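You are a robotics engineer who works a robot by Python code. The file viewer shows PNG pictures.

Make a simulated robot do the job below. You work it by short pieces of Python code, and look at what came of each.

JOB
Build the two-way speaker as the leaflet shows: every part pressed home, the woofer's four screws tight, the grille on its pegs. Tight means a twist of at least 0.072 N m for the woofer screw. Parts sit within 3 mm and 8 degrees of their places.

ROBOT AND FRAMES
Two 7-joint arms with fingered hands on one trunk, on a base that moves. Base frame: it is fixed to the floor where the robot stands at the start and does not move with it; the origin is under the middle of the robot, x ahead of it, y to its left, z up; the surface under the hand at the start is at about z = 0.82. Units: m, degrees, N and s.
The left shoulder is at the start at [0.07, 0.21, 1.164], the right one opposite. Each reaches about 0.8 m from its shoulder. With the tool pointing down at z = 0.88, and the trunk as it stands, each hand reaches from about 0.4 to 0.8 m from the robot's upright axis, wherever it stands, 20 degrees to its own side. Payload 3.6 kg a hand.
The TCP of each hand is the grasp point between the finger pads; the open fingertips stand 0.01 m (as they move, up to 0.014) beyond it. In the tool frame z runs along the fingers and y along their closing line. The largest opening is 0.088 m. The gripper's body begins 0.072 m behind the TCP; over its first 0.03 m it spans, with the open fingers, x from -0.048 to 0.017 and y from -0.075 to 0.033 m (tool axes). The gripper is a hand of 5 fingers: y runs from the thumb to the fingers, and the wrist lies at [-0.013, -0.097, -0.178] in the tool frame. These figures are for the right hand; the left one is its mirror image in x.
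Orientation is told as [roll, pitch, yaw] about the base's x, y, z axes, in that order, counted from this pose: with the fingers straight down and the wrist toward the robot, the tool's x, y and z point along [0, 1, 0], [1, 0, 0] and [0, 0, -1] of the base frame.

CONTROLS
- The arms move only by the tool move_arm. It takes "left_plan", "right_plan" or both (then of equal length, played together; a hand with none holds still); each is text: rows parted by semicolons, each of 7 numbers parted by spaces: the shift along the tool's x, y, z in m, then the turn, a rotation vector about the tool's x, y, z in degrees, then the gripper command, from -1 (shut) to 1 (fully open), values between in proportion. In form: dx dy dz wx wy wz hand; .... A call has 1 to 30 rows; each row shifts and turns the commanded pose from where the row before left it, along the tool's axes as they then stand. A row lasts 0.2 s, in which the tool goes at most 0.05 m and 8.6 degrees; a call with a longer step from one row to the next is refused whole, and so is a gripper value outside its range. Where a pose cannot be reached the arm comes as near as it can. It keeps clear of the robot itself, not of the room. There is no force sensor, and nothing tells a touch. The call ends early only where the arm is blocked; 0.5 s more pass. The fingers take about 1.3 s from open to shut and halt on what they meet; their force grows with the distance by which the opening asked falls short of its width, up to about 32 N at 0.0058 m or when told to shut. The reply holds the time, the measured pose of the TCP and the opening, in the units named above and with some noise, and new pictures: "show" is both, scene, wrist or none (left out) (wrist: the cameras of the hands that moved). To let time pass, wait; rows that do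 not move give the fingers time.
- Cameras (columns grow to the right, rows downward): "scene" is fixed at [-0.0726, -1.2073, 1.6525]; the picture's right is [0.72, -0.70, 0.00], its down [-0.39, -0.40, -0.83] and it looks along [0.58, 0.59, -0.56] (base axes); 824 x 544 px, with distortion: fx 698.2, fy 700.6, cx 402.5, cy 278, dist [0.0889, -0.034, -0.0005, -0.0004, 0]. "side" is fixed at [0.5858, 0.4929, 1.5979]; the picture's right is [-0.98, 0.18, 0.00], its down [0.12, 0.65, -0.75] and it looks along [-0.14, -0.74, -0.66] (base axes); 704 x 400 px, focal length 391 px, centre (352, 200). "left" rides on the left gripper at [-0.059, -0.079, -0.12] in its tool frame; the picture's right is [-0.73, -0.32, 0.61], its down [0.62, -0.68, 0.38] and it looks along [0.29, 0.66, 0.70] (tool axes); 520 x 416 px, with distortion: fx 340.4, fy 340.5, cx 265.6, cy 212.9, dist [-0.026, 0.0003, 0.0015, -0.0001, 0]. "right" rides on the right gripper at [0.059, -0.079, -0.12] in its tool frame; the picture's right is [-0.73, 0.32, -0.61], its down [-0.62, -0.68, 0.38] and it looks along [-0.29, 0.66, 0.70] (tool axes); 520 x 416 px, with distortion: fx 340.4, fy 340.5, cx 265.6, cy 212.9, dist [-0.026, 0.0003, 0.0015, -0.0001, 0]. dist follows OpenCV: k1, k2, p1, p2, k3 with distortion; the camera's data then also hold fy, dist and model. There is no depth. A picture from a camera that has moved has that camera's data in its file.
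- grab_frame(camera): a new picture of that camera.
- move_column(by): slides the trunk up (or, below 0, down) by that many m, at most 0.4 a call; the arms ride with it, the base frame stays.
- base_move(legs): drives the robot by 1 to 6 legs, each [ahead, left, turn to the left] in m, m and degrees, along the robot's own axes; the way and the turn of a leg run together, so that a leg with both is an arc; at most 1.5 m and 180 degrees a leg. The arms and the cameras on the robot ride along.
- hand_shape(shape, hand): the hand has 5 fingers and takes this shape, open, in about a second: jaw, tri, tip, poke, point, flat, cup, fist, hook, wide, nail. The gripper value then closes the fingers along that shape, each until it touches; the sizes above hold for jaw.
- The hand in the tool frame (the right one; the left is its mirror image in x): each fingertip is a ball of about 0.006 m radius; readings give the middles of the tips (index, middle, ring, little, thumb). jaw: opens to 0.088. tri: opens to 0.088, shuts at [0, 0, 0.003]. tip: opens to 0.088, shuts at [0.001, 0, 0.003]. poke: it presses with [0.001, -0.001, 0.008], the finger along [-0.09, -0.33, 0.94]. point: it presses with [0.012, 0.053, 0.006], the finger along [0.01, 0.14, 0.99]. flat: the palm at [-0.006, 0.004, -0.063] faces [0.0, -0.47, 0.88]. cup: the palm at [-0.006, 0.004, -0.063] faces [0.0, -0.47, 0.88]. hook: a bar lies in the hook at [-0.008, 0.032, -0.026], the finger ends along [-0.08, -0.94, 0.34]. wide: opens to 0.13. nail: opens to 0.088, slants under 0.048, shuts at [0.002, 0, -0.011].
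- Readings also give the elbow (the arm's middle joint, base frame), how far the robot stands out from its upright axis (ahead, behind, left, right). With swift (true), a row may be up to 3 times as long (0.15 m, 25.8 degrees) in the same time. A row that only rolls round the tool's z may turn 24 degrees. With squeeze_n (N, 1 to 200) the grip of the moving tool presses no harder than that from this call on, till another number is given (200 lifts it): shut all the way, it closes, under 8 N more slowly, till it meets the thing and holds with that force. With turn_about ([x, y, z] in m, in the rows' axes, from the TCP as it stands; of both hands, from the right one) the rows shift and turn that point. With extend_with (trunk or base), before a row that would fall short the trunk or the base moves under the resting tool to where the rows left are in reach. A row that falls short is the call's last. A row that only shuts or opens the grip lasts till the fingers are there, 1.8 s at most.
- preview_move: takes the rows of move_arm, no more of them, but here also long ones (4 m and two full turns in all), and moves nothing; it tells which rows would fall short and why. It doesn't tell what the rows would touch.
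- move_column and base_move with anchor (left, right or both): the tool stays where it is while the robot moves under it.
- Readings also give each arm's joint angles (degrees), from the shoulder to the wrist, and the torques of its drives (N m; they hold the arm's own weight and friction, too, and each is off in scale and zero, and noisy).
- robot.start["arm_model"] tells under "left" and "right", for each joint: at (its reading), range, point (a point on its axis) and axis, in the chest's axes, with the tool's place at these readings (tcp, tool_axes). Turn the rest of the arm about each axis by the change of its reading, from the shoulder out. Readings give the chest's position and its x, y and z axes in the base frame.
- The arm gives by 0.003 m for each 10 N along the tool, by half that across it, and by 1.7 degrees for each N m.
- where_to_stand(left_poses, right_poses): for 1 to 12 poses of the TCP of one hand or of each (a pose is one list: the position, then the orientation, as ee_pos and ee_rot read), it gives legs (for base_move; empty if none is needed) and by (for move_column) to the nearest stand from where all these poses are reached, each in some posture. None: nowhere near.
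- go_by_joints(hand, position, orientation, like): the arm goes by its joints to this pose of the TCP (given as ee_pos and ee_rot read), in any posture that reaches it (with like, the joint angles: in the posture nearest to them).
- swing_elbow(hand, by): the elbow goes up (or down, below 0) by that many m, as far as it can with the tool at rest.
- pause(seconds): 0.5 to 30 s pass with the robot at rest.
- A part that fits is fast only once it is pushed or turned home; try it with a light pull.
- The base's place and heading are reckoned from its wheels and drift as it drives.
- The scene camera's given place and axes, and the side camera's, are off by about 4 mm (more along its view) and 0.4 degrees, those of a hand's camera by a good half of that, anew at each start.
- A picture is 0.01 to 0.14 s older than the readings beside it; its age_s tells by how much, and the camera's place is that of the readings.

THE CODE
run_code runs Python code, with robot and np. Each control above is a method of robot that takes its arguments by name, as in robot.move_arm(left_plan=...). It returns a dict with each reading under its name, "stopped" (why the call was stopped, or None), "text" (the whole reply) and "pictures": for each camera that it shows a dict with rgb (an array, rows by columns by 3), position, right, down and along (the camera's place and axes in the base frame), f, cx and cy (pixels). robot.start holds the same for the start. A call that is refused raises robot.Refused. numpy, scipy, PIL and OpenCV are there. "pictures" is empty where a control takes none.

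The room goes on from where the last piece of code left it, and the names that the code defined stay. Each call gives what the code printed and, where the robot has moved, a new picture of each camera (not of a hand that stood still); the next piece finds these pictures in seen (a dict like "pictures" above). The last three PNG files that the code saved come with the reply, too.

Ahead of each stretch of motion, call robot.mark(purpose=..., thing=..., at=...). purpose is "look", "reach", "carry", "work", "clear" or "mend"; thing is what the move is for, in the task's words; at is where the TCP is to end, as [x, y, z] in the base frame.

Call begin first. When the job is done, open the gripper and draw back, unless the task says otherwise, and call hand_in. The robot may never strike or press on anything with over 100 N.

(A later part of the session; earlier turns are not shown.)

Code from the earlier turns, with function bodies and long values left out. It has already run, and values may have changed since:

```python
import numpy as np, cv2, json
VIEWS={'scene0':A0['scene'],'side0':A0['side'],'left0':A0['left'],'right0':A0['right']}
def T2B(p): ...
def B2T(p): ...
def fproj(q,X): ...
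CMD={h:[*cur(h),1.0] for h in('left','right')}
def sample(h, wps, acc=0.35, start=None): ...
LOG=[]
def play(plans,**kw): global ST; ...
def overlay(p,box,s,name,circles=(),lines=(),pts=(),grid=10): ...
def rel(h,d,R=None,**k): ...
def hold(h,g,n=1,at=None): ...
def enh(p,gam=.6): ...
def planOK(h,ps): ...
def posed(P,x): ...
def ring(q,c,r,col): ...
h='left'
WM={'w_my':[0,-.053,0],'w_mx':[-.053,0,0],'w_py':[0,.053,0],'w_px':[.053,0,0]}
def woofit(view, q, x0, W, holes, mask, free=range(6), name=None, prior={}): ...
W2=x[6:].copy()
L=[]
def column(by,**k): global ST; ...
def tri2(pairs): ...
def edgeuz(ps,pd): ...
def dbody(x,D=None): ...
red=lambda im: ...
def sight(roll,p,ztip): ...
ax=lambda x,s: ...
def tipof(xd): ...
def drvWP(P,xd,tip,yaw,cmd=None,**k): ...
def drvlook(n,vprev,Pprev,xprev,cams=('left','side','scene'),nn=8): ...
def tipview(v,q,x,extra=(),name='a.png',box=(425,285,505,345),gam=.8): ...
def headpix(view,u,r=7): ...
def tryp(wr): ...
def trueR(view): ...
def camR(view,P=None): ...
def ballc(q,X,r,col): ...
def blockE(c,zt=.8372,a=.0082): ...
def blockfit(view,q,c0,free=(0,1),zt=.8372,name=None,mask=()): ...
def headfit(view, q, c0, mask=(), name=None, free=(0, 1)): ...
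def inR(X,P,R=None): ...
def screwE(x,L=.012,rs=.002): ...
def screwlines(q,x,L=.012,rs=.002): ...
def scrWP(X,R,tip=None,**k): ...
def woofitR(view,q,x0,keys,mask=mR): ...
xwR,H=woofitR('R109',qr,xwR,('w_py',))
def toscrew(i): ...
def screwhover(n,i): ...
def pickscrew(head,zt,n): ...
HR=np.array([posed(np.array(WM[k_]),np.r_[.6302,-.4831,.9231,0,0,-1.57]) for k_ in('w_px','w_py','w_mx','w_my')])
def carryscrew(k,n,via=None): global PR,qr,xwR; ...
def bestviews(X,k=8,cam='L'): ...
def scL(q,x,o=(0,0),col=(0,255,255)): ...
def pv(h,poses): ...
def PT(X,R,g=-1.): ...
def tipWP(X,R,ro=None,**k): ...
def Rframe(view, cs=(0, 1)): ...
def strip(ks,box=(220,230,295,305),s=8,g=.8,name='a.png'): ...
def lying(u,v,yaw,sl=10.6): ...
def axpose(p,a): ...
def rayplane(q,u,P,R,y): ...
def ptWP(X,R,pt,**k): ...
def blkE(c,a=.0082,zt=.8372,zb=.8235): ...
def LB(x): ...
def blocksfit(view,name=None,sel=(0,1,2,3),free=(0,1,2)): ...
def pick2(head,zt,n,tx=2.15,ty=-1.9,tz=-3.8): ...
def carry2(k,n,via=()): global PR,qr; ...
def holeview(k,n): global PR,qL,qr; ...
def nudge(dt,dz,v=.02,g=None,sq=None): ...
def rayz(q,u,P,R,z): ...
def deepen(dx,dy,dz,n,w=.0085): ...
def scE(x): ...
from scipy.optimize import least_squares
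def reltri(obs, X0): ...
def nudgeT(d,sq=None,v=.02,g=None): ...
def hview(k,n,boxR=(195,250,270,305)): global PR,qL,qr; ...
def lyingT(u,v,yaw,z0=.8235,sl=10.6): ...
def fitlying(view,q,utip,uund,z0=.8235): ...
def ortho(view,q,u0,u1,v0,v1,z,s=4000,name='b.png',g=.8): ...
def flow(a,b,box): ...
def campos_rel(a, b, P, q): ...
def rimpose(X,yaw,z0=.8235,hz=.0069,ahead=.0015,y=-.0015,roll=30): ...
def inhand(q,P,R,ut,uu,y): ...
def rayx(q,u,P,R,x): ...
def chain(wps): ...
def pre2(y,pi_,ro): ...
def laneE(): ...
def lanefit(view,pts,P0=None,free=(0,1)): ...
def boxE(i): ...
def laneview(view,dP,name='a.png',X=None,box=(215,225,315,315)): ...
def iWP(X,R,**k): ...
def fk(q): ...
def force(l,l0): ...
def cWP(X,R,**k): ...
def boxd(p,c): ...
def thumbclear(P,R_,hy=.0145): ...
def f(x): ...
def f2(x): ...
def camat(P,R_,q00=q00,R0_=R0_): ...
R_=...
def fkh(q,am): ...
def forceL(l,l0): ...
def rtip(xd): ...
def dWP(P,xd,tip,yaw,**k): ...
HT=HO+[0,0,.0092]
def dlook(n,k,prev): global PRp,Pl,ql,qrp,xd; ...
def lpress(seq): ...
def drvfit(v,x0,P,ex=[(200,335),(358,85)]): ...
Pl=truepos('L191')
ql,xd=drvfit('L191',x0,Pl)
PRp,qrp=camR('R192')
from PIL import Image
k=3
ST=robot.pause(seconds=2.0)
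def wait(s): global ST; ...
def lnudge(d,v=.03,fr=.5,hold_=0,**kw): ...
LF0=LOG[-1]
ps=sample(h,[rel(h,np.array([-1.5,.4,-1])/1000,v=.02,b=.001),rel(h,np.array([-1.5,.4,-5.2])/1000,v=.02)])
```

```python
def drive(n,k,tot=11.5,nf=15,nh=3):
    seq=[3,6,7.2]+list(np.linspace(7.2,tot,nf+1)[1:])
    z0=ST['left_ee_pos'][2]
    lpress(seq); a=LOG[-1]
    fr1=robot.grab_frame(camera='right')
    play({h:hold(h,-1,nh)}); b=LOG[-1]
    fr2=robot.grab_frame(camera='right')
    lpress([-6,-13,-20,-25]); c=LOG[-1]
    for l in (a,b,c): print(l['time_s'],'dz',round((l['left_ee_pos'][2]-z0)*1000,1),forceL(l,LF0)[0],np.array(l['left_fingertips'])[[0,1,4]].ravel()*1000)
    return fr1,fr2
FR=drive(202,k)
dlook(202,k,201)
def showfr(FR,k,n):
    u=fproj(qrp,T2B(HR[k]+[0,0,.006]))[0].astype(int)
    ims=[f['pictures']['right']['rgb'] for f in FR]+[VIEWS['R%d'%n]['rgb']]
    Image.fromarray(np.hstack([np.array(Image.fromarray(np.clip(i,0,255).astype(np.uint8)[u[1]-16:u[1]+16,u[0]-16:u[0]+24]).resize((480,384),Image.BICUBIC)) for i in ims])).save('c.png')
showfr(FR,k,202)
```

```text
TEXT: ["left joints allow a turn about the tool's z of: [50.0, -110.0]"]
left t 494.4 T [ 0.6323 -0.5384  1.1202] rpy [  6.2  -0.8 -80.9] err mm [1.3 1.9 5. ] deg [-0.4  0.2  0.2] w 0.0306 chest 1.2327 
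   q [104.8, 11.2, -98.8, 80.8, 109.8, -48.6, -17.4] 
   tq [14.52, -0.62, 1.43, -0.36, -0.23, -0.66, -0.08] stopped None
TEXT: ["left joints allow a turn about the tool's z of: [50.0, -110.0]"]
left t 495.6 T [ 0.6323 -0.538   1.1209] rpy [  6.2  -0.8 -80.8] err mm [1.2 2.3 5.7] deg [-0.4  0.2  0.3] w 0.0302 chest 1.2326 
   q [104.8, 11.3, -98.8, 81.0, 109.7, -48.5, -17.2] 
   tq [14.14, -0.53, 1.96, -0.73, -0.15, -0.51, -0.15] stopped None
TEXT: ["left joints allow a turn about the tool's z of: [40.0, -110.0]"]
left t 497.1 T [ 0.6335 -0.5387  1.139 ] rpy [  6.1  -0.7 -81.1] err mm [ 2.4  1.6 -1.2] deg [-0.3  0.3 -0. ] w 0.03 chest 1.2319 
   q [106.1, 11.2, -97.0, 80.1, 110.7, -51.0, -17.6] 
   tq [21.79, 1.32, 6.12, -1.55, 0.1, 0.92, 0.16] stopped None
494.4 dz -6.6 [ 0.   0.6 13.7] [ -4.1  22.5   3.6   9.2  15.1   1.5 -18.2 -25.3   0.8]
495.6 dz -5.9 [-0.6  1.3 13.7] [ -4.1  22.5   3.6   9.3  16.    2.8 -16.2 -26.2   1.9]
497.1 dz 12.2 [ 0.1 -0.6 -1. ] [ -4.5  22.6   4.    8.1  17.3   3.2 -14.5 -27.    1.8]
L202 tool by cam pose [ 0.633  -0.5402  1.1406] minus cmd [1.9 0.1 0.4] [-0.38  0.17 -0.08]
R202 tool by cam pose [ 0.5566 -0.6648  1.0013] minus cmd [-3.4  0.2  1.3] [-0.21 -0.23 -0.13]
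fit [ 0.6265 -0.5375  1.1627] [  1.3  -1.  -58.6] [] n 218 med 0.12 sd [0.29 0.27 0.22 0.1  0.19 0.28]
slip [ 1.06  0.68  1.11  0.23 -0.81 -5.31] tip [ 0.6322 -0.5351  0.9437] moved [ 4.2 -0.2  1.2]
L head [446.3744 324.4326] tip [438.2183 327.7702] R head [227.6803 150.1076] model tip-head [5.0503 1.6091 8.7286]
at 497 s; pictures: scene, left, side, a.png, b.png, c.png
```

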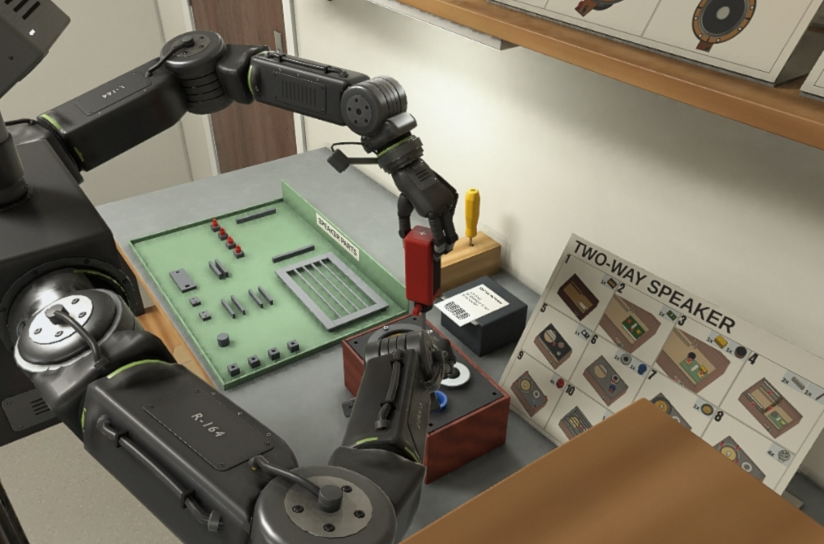

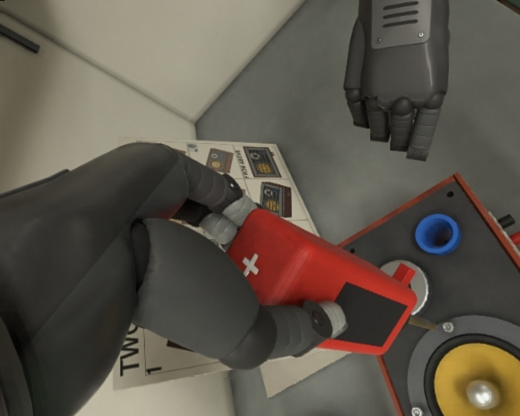

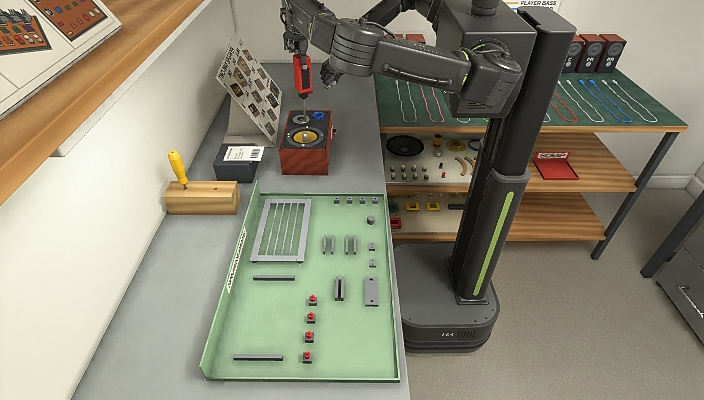

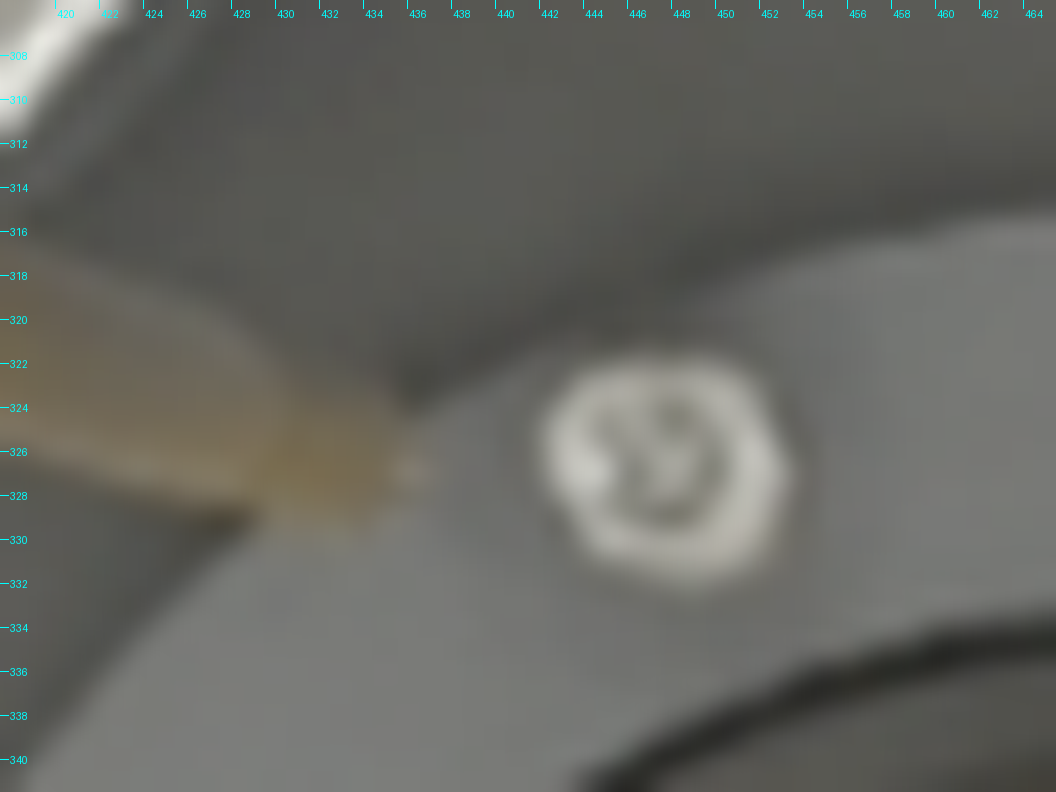

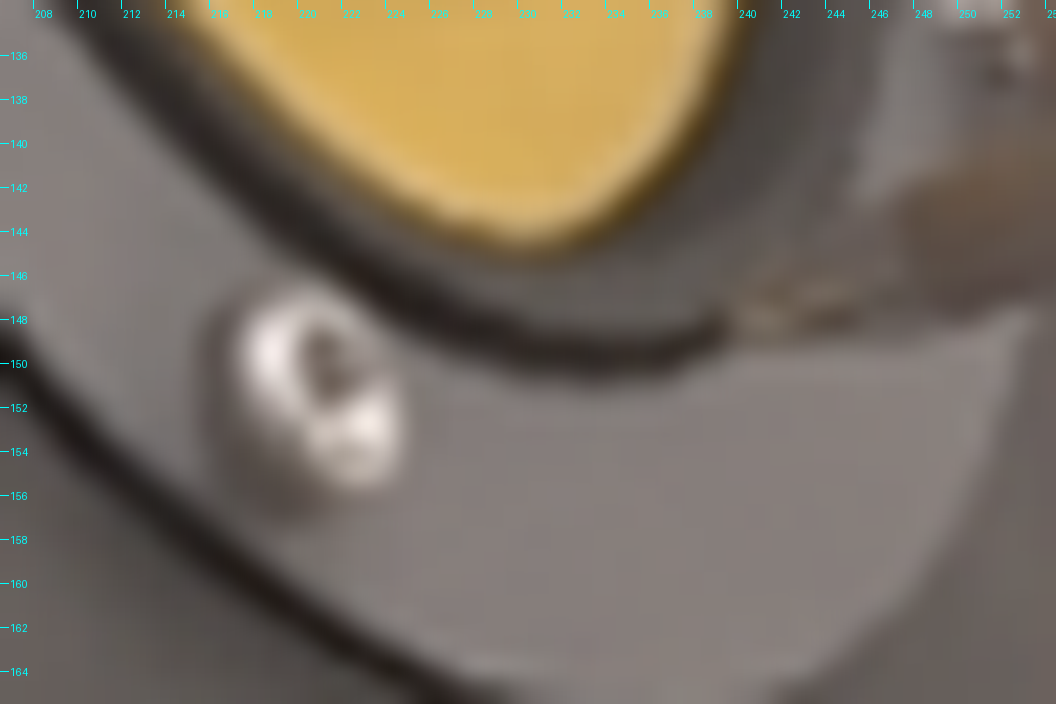

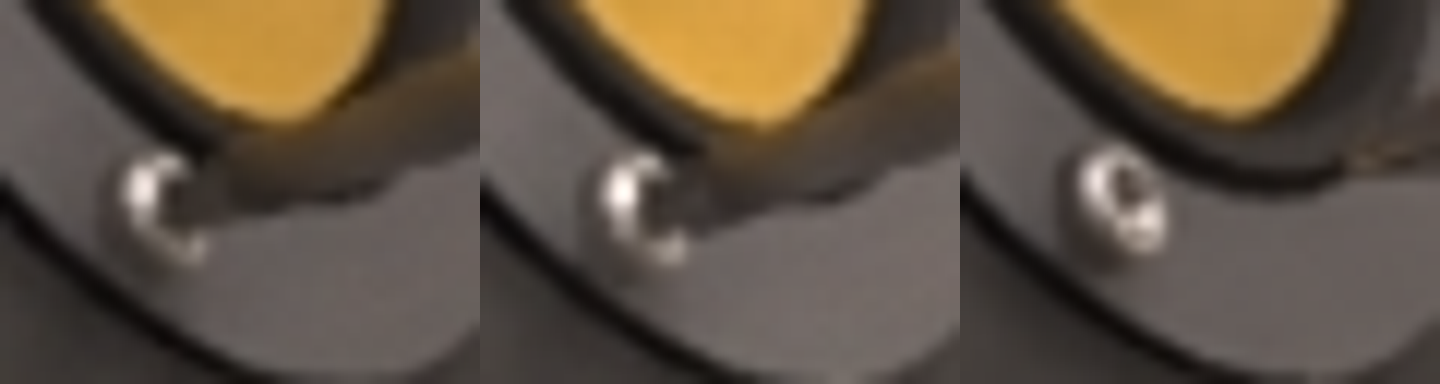

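```python
import cv2
def gray(v): 
    g=VIEWS[v]['rgb'].astype(np.float32).mean(2); return g/np.median(g)
def reg(A,B,box,mask=None,d0=(0,0)):
    # shift of B relative to A in box
    x0,y0,x1,y1=box; yy,xx=np.mgrid[y0:y1,x0:x1].astype(np.float32); a=A[y0:y1,x0:x1]
    w=np.ones_like(a) if mask is None else mask(xx,yy)
    def f(p):
        b=cv2.remap(B,(xx+p[0]).astype(np.float32),(yy+p[1]).astype(np.float32),cv2.INTER_CUBIC); return ((b*p[2]+p[3]-a)*w).ravel()
    s=least_squares(f,[d0[0]+.01,d0[1]+.01,1,0.01],diff_step=None,x_scale=1,jac=lambda p:np.array([(f(p+e)-f(p-e))/(2*e.sum()) for e in np.diag([.2,.2,.01,.01])]).T)
    return s.x[:2]
print([v for v in VIEWS if v.startswith('R18') or v.startswith('R19')])
A=gray('R193');B=gray('R202')
bg=reg(A,B,(195,155,250,175)); bg2=reg(A,B,(160,180,260,260))
hd=reg(A,B,(221,144,231,156),d0=(-4,1.3))
print('bg',bg,bg2,'head',hd, 'per mm',fproj(qrp,T2B(HT[3]-[0,0,.001]))[0]-fproj(qrp,T2B(HT[3]))[0])
for v in ['R186','R187','R188']:
    if v in VIEWS:
        A=gray(v); print(v,'bg',reg(A,B,(175,70,215,130)),'head1',reg(A,B,(226,55,235,65),d0=(-3.5,1.8)),fproj(qrp,T2B(HT[1]-[0,0,.001]))[0]-fproj(qrp,T2B(HT[1]))[0])
ims=[]
for kk in range(4):
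    u=fproj(qrp,T2B(HR[kk]+[0,0,.005]))[0].astype(int)
    ims.append(np.array(Image.fromarray(np.clip(VIEWS['R202']['rgb'],0,255).astype(np.uint8)[u[1]-12:u[1]+12,u[0]-14:u[0]+10]).resize((360,360),Image.BICUBIC)))
Image.fromarray(np.hstack(ims)).save('a.png')
```

```text
['R180', 'R181', 'R182', 'R183', 'R184', 'R186', 'R187', 'R188', 'R189', 'R190', 'R190b', 'R191', 'R192', 'R193', 'R194', 'R195', 'R196', 'R197', 'R198', 'R199']
bg [-0.056   0.0043] [-0.0332 -0.3448] head [-3.8466  0.8978] per mm [-0.9554  0.3388]
R186 bg [ 0.1949 -0.3632] head1 [-3.0781  1.3642] [-0.836   0.4133]
R187 bg [ 0.1624 -0.2956] head1 [-3.0409  1.3048] [-0.836   0.4133]
R188 bg [ 0.1413 -0.2398] head1 [-2.8034  1.2403] [-0.836   0.4133]
at 497 s; pictures: a.png
```

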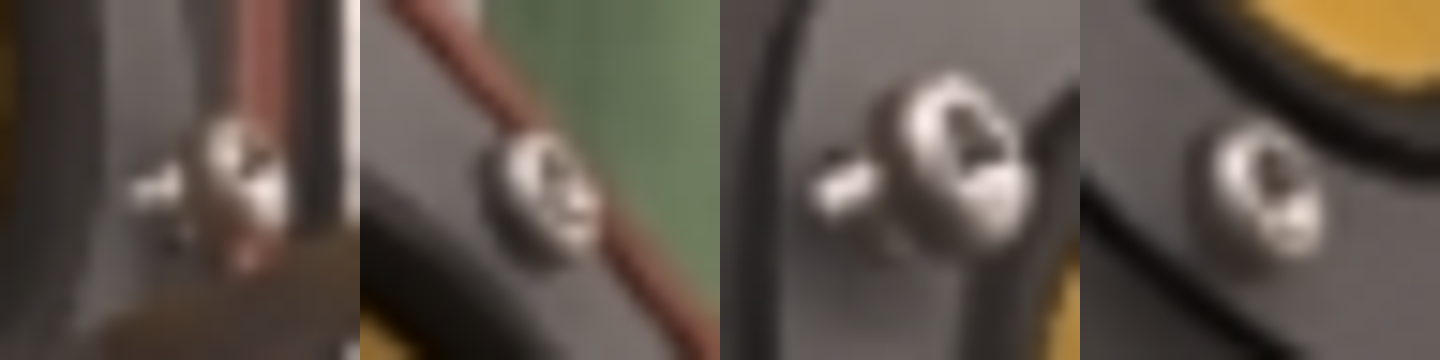

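```python
g=globals()
print(xwR)
for n in ['WL','WL2']:
    if n in g: print(n,np.shape(g[n]))
```

```text
[ 0.6304 -0.4831  0.9234  0.      0.     -1.5918]
at 497 s; pictures: none, as the robot has not moved
```

```python
print(W2,WM)
_,q2=camR('R202')
def cm(u,r): a=np.linspace(0,2*np.pi,12,endpoint=False); return np.c_[u[0]+r*np.cos(a),u[1]+r*np.sin(a)]
mk_=[cm(fproj(q2,T2B(HR[i]+[0,0,.005]))[0],9) for i in range(4)]+[np.array([(238,140),(300,115),(300,140),(238,155)],float),np.array([(205,90),(238,90),(238,120),(205,120)],float)]
xw2=woofit('R202',q2,xwR,W2,{},mk_,free=(0,1,2)); xw2=woofit('R202',q2,xw2[:6],W2,{},mk_,free=(0,1,2))[:6]
Hs=[posed(np.array(WM[n]),xw2) for n in ('px','py','mx','my')]
L=[]
R_,t_,rs_,zs_,rc_,zc_=W2
for rr,zz in((R_,0),(R_,-t_),(rs_,zs_),(rc_,zc_)): L.append(ring(q2,xw2[:3]+[0,0,zz],rr,(0,255,255)))
for Hh in Hs: L.append(ring(q2,Hh,.004,(255,0,0)))
overlay(enh(VIEWS['R202'],.7),(165,30,275,175),8,'a.png',lines=L)
```

```text
[ 0.0589  0.0031  0.0449  0.0003  0.0372 -0.0029] {'w_my': [0, -0.053, 0], 'w_mx': [-0.053, 0, 0], 'w_py': [0, 0.053, 0], 'w_px': [0.053, 0, 0]}
R202 [ 628.72 -482.96  923.19] hole res [] med 0.08
R202 [ 628.67 -482.99  923.2 ] hole res [] med 0.01
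Traceback (most recent call last):
  File "code394", line 6, in <module>
    Hs=[posed(np.array(WM[n]),xw2) for n in ('px','py','mx','my')]
                       ~~^^^
KeyError: 'px'
at 497 s; pictures: none, as the robot has not moved
```

```python
Hs=[posed(np.array(WM['w_'+n]),xw2) for n in ('px','py','mx','my')]
L=[]
R_,t_,rs_,zs_,rc_,zc_=W2
for rr,zz in((R_,0),(R_,-t_),(rs_,zs_),(rc_,zc_)): L.append(ring(q2,xw2[:3]+[0,0,zz],rr,(0,255,255)))
for Hh in Hs: L.append(ring(q2,Hh,.004,(255,0,0)))
overlay(enh(VIEWS['R202'],.7),(165,30,275,175),8,'a.png',lines=L)
ims=[]
for kk,gp in((2,5),(3,0),(1,0),(0,5)):
    u=fproj(q2,T2B(Hs[kk]+[0,0,.004]))[0].astype(int)
    overlay(enh(VIEWS['R202'],.7),(u[0]-12,u[1]-12,u[0]+14,u[1]+12),26,'t.png',lines=screwlines(q2,np.r_[Hs[kk]+[0,0,gp/1000],0,0,0],L=max(gp,0.01)/1000)+[ring(q2,Hs[kk],.0029,(255,0,0))],grid=2)
    ims.append(np.array(Image.open('t.png').convert('RGB')))
Image.fromarray(np.vstack([np.hstack(ims[:2]),np.hstack(ims[2:])])).save('b.png')
```

```text
at 497 s; pictures: a.png, t.png, b.png
```

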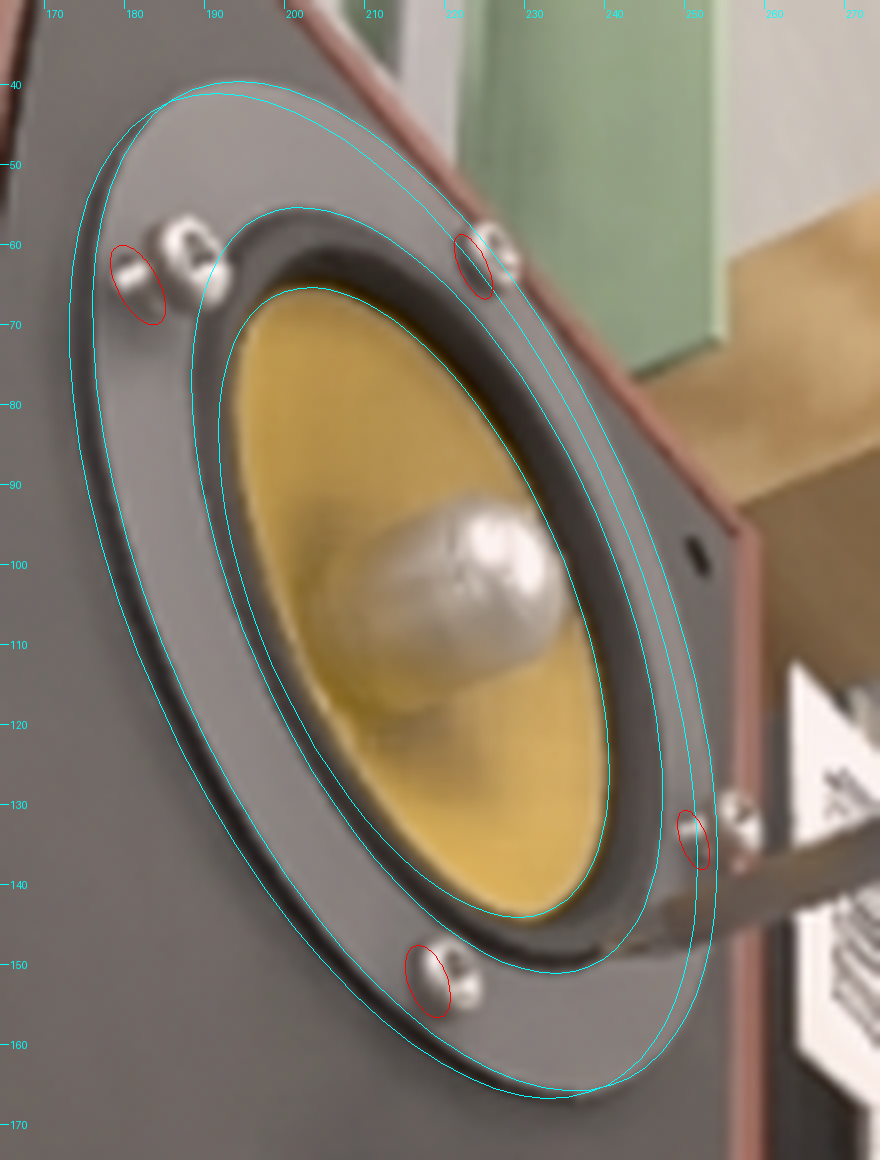

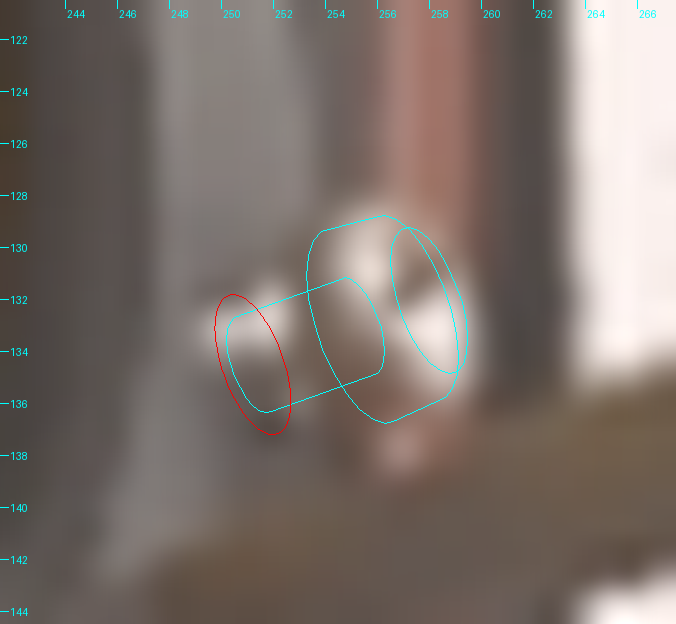

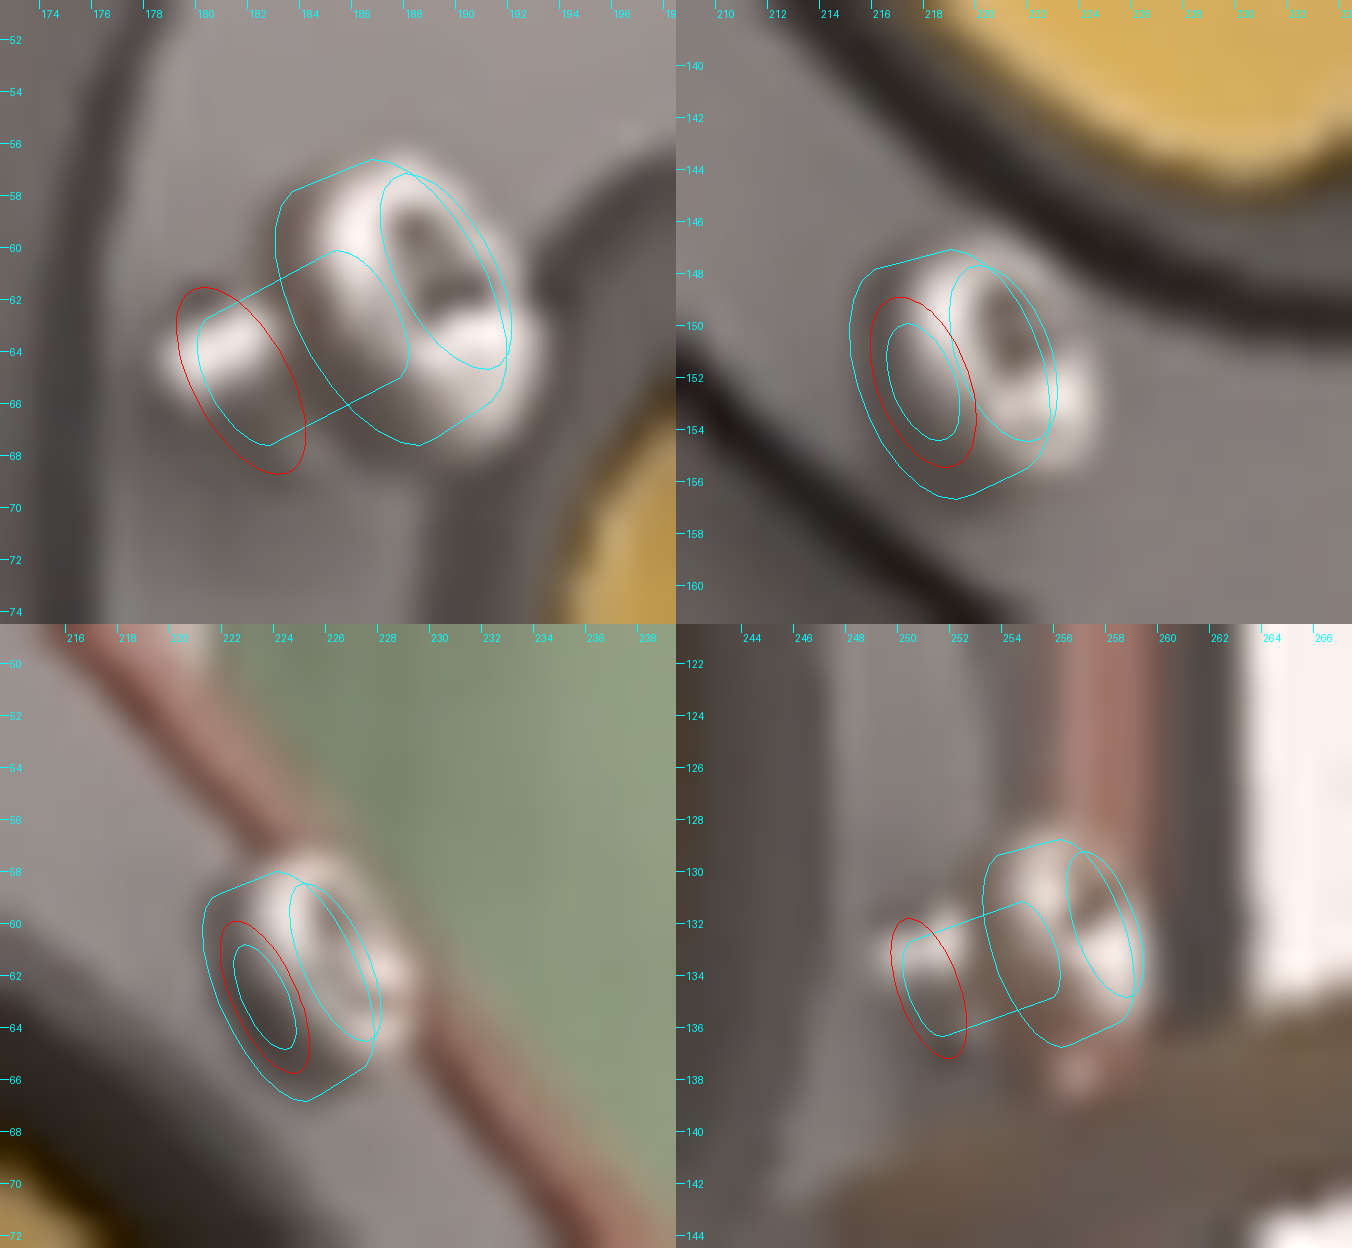

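```python
k=2; TOFF=np.array([-.1,1.7,-2.8])/1000
wm=dWP(Pl,xd,HT[k]+TOFF+[.008,-.008,.012],-58,v=.12,b=.01); we=dWP(Pl,xd,HT[k]+TOFF+[0,0,.004],-58,v=.08)
ps=sample(h,[wm,we]); print(len(ps),B2T(we['p']))
if planOK(h,ps):
    robot.mark(purpose='carry',thing='power driver to the third woofer screw',at=list(we['p']))
    play({h:ps}); print(np.array(ST['left_fingertips'])[[0,1,4]]*1000); dlook(203,k,202)
```

```text
6 [ 0.5796 -0.4834  1.1326]
TEXT: ["left joints allow a turn about the tool's z of: [60.0, -130.0]"]
left t 498.7 T [ 0.581  -0.4817  1.1334] rpy [  4.6  -1.  -80.5] err mm [1.4 1.7 0.8] deg [-0.2  0.2 -0.1] w 0.0298 chest 1.2319 
   q [108.9, 24.8, -99.1, 100.6, 107.4, -47.7, -9.1] 
   tq [18.84, 0.85, 6.24, -1.65, 0.17, 0.88, 0.1] stopped None
[[ -4.5  22.6   4. ]
 [  7.3  16.1   2.9]
 [-16.7 -26.4   2.2]]
L203 tool by cam pose [ 0.5806 -0.4824  1.1335] minus cmd [1.  1.  0.9] [-0.21  0.    0.01]
R203 tool by cam pose [ 0.5565 -0.6647  1.0011] minus cmd [-3.5  0.3  1.1] [-0.21 -0.23 -0.12]
fit [ 0.5731 -0.4802  1.1564] [  0.1  -0.3 -53.7] [] n 220 med 0.17 sd [0.32 0.3  0.26 0.11 0.2  0.29]
slip [-1.59 -0.19  0.    0.14 -0.33  4.29] tip [ 0.5744 -0.4803  0.9374] moved [-0.3 -0.3  0. ]
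L head [436.612  325.9493] tip [438.3183 327.3007] R head [191.9593  62.1301] model tip-head [-1.3286  1.9477  2.3741]
at 499 s; pictures: scene, left, side, a.png, b.png
```

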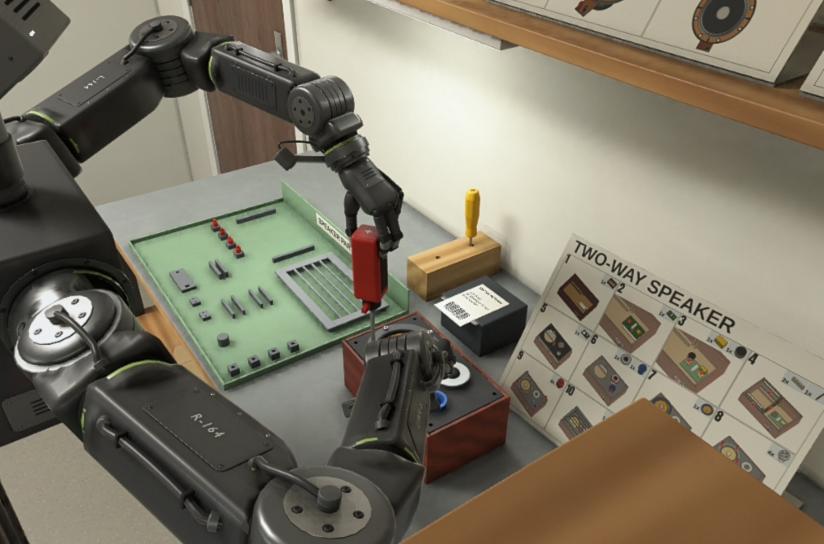

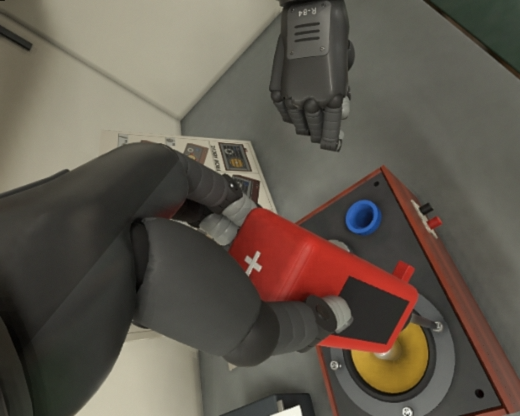

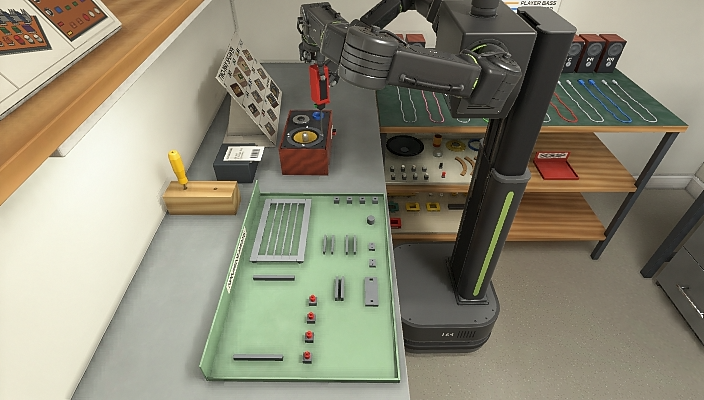

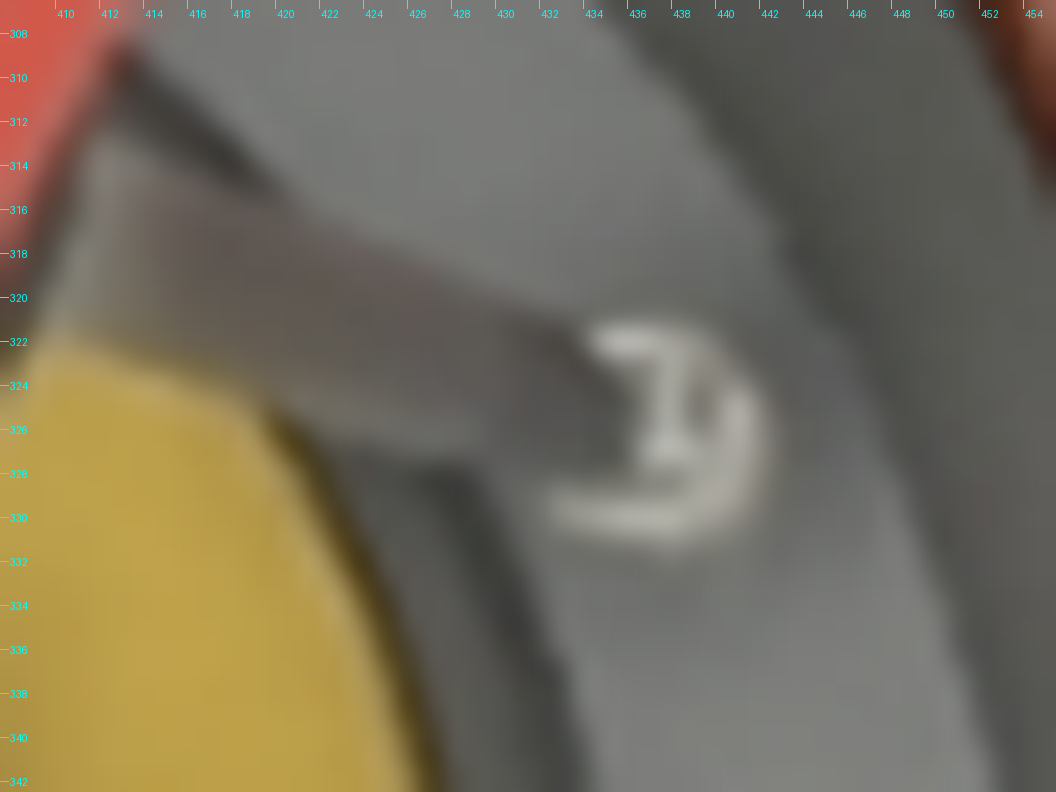

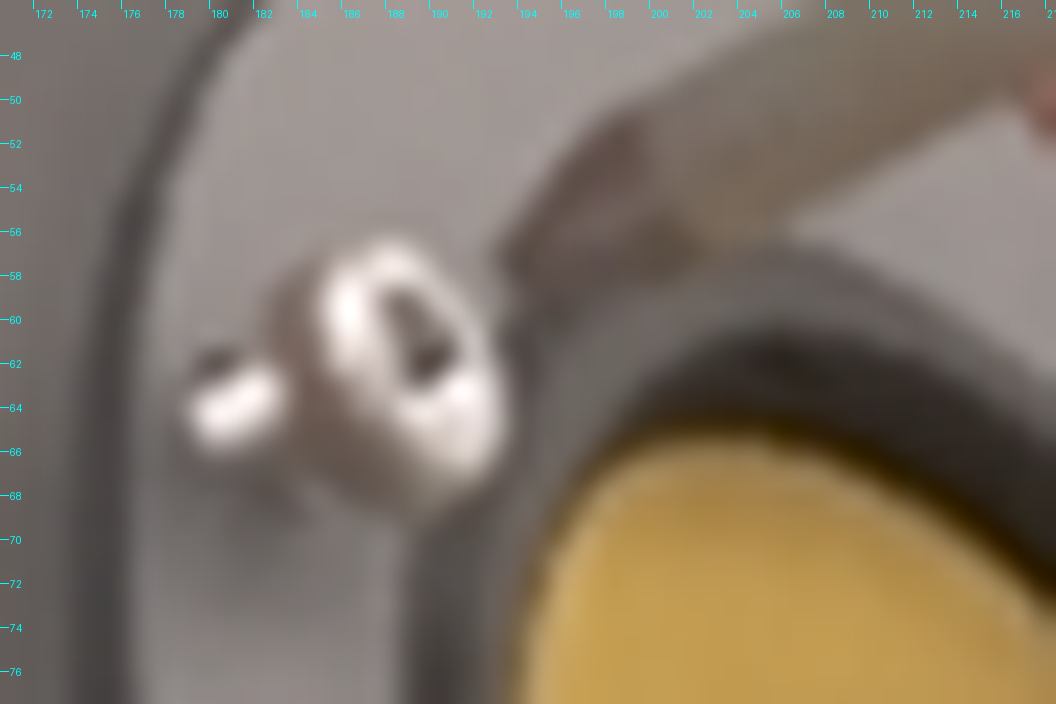

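```python
print(reltri([(ql,(436.9,326.1),(435.5,326.3)),(qrp,(189.6,61.0),(194.0,58.6))],HT[k]))
for d in np.eye(3): print(fproj(ql,T2B(HT[k]+d/1000))[0]-fproj(ql,T2B(HT[k]))[0],fproj(qrp,T2B(HT[k]+d/1000))[0]-fproj(qrp,T2B(HT[k]))[0])
```

```text
(array([0.2111, 0.5692, 4.1779]), array([-0.1608,  0.0081, -0.1183, -0.1009]))
[-1.1163  0.458 ] [0.8405 0.8415]
[0.5827 1.1618] [ 0.0888 -0.9324]
[-0.3932 -0.1322] [ 0.966  -0.5118]
at 499 s; pictures: none, as the robot has not moved
```

```python
robot.mark(purpose='work',thing='drive the third woofer screw',at=list(CMD[h][0]+[0,0,-.02]))
LF0=LOG[-1]
ps=sample(h,[rel(h,np.array([-.1,-.6,-2.5])/1000,v=.02,b=.001),rel(h,np.array([-.1,-.6,-7.5])/1000,v=.02)]); play({h:ps})
print(forceL(LOG[-1],LF0),np.array(ST['left_fingertips'])[[0,1,4]]*1000)
dlook(204,k,203)
```

```text
TEXT: ["left joints allow a turn about the tool's z of: [60.0, -130.0]"]
left t 499.6 T [ 0.5818 -0.4818  1.1264] rpy [  4.6  -0.9 -80.5] err mm [2.2 2.2 1.3] deg [-0.1  0.3 -0.1] w 0.0299 chest 1.2322 
   q [109.0, 24.5, -100.3, 100.6, 107.6, -46.6, -9.3] 
   tq [16.07, -0.72, 4.27, -1.26, 0.04, 0.27, 0.02] stopped None
(array([-0.5,  1.9,  6.8]), array([-0.08, -0.44,  0.36, -0.34, -0.08, -0.27, -0.06])) [[ -5.1  22.5   1.7]
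 [  7.3  16.1   1.8]
 [-16.7 -26.4   2.2]]
L204 tool by cam pose [ 0.582  -0.4831  1.1266] minus cmd [2.5 0.9 1.4] [-0.09 -0.   -0.  ]
R204 tool by cam pose [ 0.5558 -0.6649  1.0018] minus cmd [-4.2  0.1  1.8] [-0.27 -0.22 -0.19]
fit [ 0.5741 -0.4807  1.1499] [  0.4  -0.1 -53.7] [] n 221 med 0.13 sd [0.33 0.31 0.27 0.11 0.2  0.25]
slip [-0.03 -0.15  0.48  0.23  0.19  0.04] tip [ 0.5752 -0.4798  0.9309] moved [-0.3  0.9  0.5]
L head [435.2727 325.0174] tip [438.9841 328.2358] R head [191.7582  63.0364] model tip-head [-0.5344  2.4745 -4.1143]
at 500 s; pictures: scene, left, side, a.png, b.png
```

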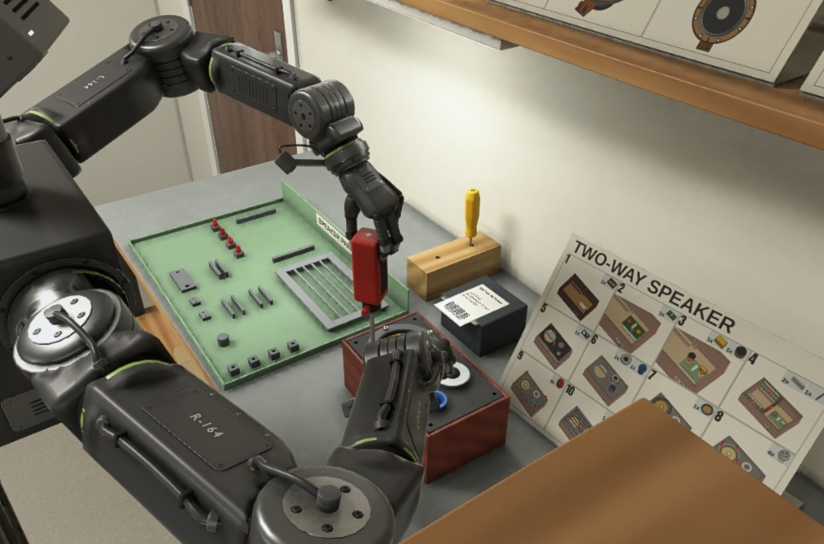

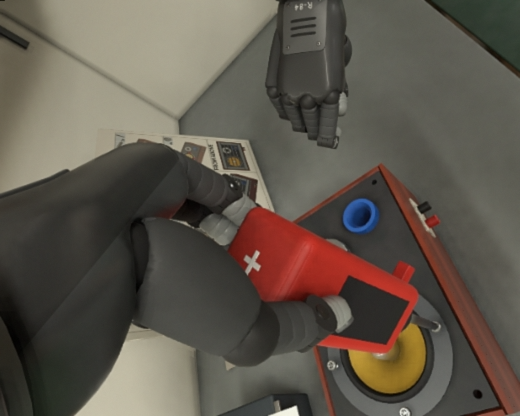

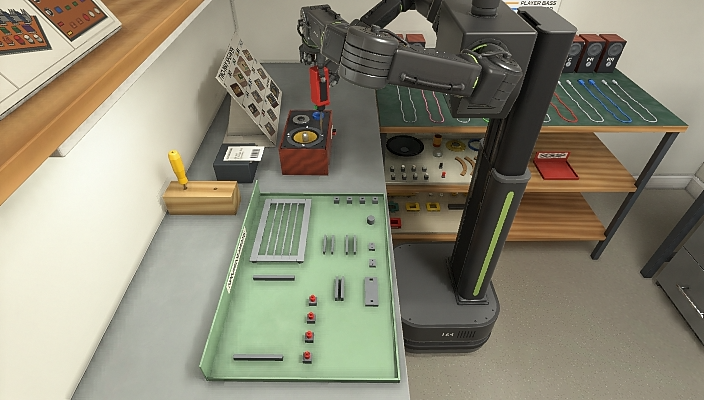

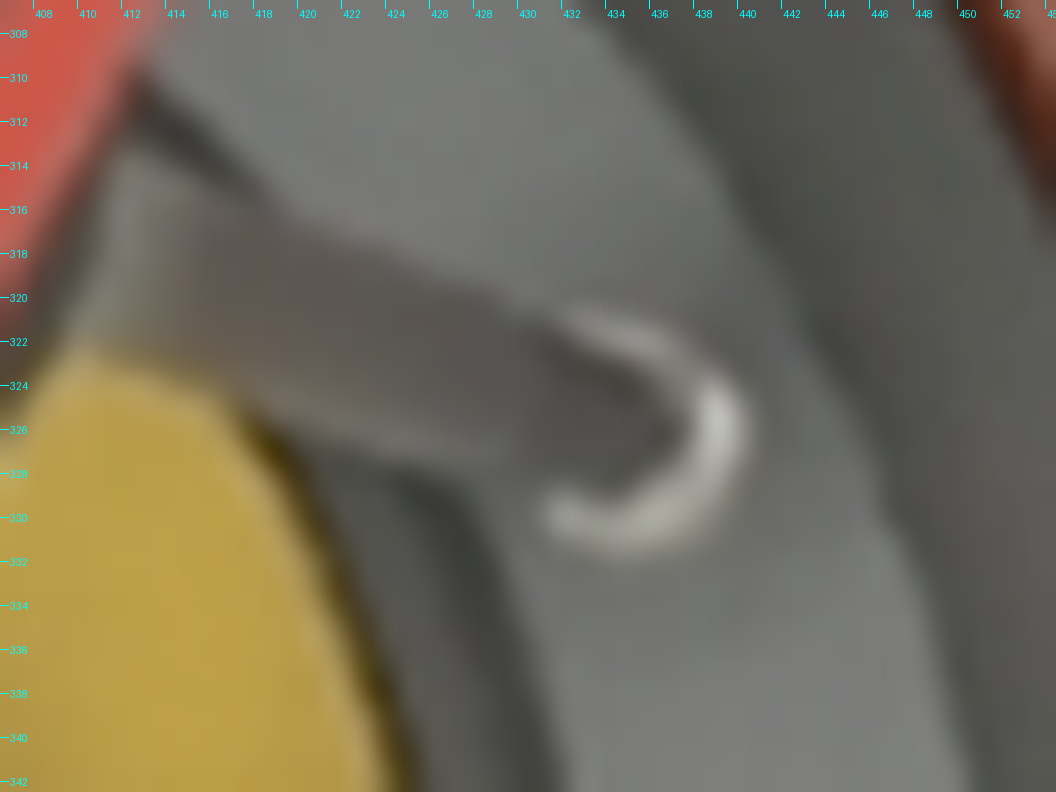

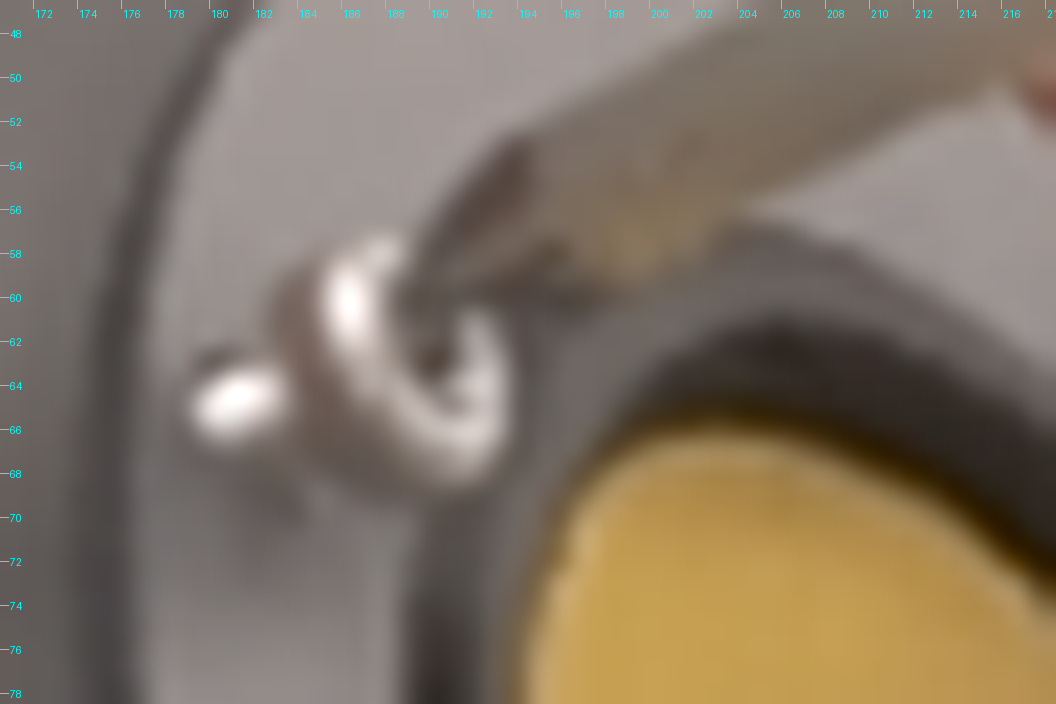

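```python
def drive(k,tot=11.5,nf=15,nh=2,first=(3,6,7.2),dxy=(0,0)):
    seq=list(first)+list(np.linspace(first[-1],tot,nf+1)[1:])
    z0=ST['left_ee_pos'][2]; p0,R_,g_=CMD[h]
    play({h:[(p0+T2B(np.array([dxy[0],dxy[1],-z])/1000),R_,g_) for z in seq]}); a=LOG[-1]
    F=[robot.grab_frame(camera='right') for i in range(2)]
    play({h:hold(h,-1,nh)}); b=LOG[-1]
    F+=[robot.grab_frame(camera='right')]; FL=robot.grab_frame(camera='left')
    lpress([-6,-13,-20,-25]); c=LOG[-1]
    for l in (a,b,c): print(l['time_s'],'dz',round((l['left_ee_pos'][2]-z0)*1000,1),forceL(l,LF0)[0],np.array(l['left_fingertips'])[[0,1,4]].ravel()*1000)
    return F,FL
def showfr(FR,k,n):
    u=fproj(qrp,T2B(HR[k]+[0,0,.006]))[0].astype(int)
    ims=[f['pictures']['right']['rgb'] for f in FR]+[VIEWS['R%d'%n]['rgb']]
    ims=[np.array(Image.fromarray(np.clip(i,0,255).astype(np.uint8)[u[1]-18:u[1]+14,u[0]-14:u[0]+26]).resize((640,512),Image.BICUBIC)) for i in ims]
    Image.fromarray(np.vstack([np.hstack(ims[:2]),np.hstack(ims[2:4])])).save('c.png')
FR,FL=drive(k,tot=11.3,nf=14,first=(2,4.5,5.7),dxy=(0,-.8))
dlook(205,k,204); showfr(FR,k,205)
A=gray('R203');B=gray('R205')
bg=reg(A,B,(165,72,215,120)); hd=reg(A,B,(184,55,194,68),d0=(-4,2)); print(bg,hd,(hd-bg)/np.array([-.966,.5118]))
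```

```text
TEXT: ["left joints allow a turn about the tool's z of: [60.0, -130.0]"]
left t 503.2 T [ 0.5823 -0.4826  1.12  ] rpy [  4.7  -1.1 -80.4] err mm [2.8 2.2 6.2] deg [-0.2  0.1  0. ] w 0.0308 chest 1.2321 
   q [108.2, 24.3, -100.6, 100.4, 106.7, -45.9, -9.2] 
   tq [11.89, -1.35, 1.26, -0.53, -0.12, -0.8, -0.1] stopped None
TEXT: ["left joints allow a turn about the tool's z of: [60.0, -130.0]"]
left t 504.3 T [ 0.582  -0.4838  1.1191] rpy [  4.7  -1.2 -80.1] err mm [2.5 1.  5.3] deg [-0.3  0.1  0.3] w 0.0302 chest 1.2321 
   q [108.2, 24.3, -100.8, 100.6, 106.4, -45.7, -8.6] 
   tq [12.75, -1.56, 1.89, -0.27, -0.18, -0.62, -0.18] stopped None
TEXT: ["left joints allow a turn about the tool's z of: [60.0, -130.0]"]
left t 506.1 T [ 0.582  -0.4826  1.1386] rpy [  4.7  -0.9 -80.4] err mm [ 2.5  2.2 -0.2] deg [-0.1  0.2  0. ] w 0.0303 chest 1.2322 
   q [109.4, 24.5, -98.7, 100.0, 108.3, -48.4, -9.4] 
   tq [19.93, 0.68, 6.01, -1.3, 0.05, 1.04, 0.18] stopped None
503.2 dz -6.4 [-0.6  1.7 15.8] [ -5.1  22.5   1.7   7.3  16.1   1.8 -17.  -26.2   0.9]
504.3 dz -7.3 [-0.2  2.1 14.2] [ -3.4  21.6   3.    8.9  14.9   2.2 -18.7 -24.7   1.4]
506.1 dz 12.2 [ 0.2 -0.  -1. ] [ -5.   22.    4.2   7.6  17.1   2.5 -14.2 -27.1   1.6]
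L205 tool by cam pose [ 0.5805 -0.4835  1.1391] minus cmd [1.  1.3 0.3] [-0.06  0.07  0.01]
R205 tool by cam pose [ 0.5571 -0.6639  1.0014] minus cmd [-2.9  1.1  1.4] [-0.24 -0.25 -0.15]
fit [ 0.5745 -0.4806  1.1625] [  0.   -0.2 -58.6] [] n 216 med 0.15 sd [0.26 0.26 0.21 0.1  0.17 0.27]
slip [ 1.01  0.66  0.23 -0.35 -0.07 -4.97] tip [ 0.5752 -0.481   0.9435] moved [ 0.6 -0.6  0.2]
L head [439.7621 327.5915] tip [437.7825 327.7082] R head [190.6341  62.5125] model tip-head [-0.5229  1.239   8.4965]
[-0.1026 -0.08  ] [-3.8081  1.9235] [3.8358 3.9145]
at 506 s; pictures: scene, left, side, a.png, b.png, c.png
```

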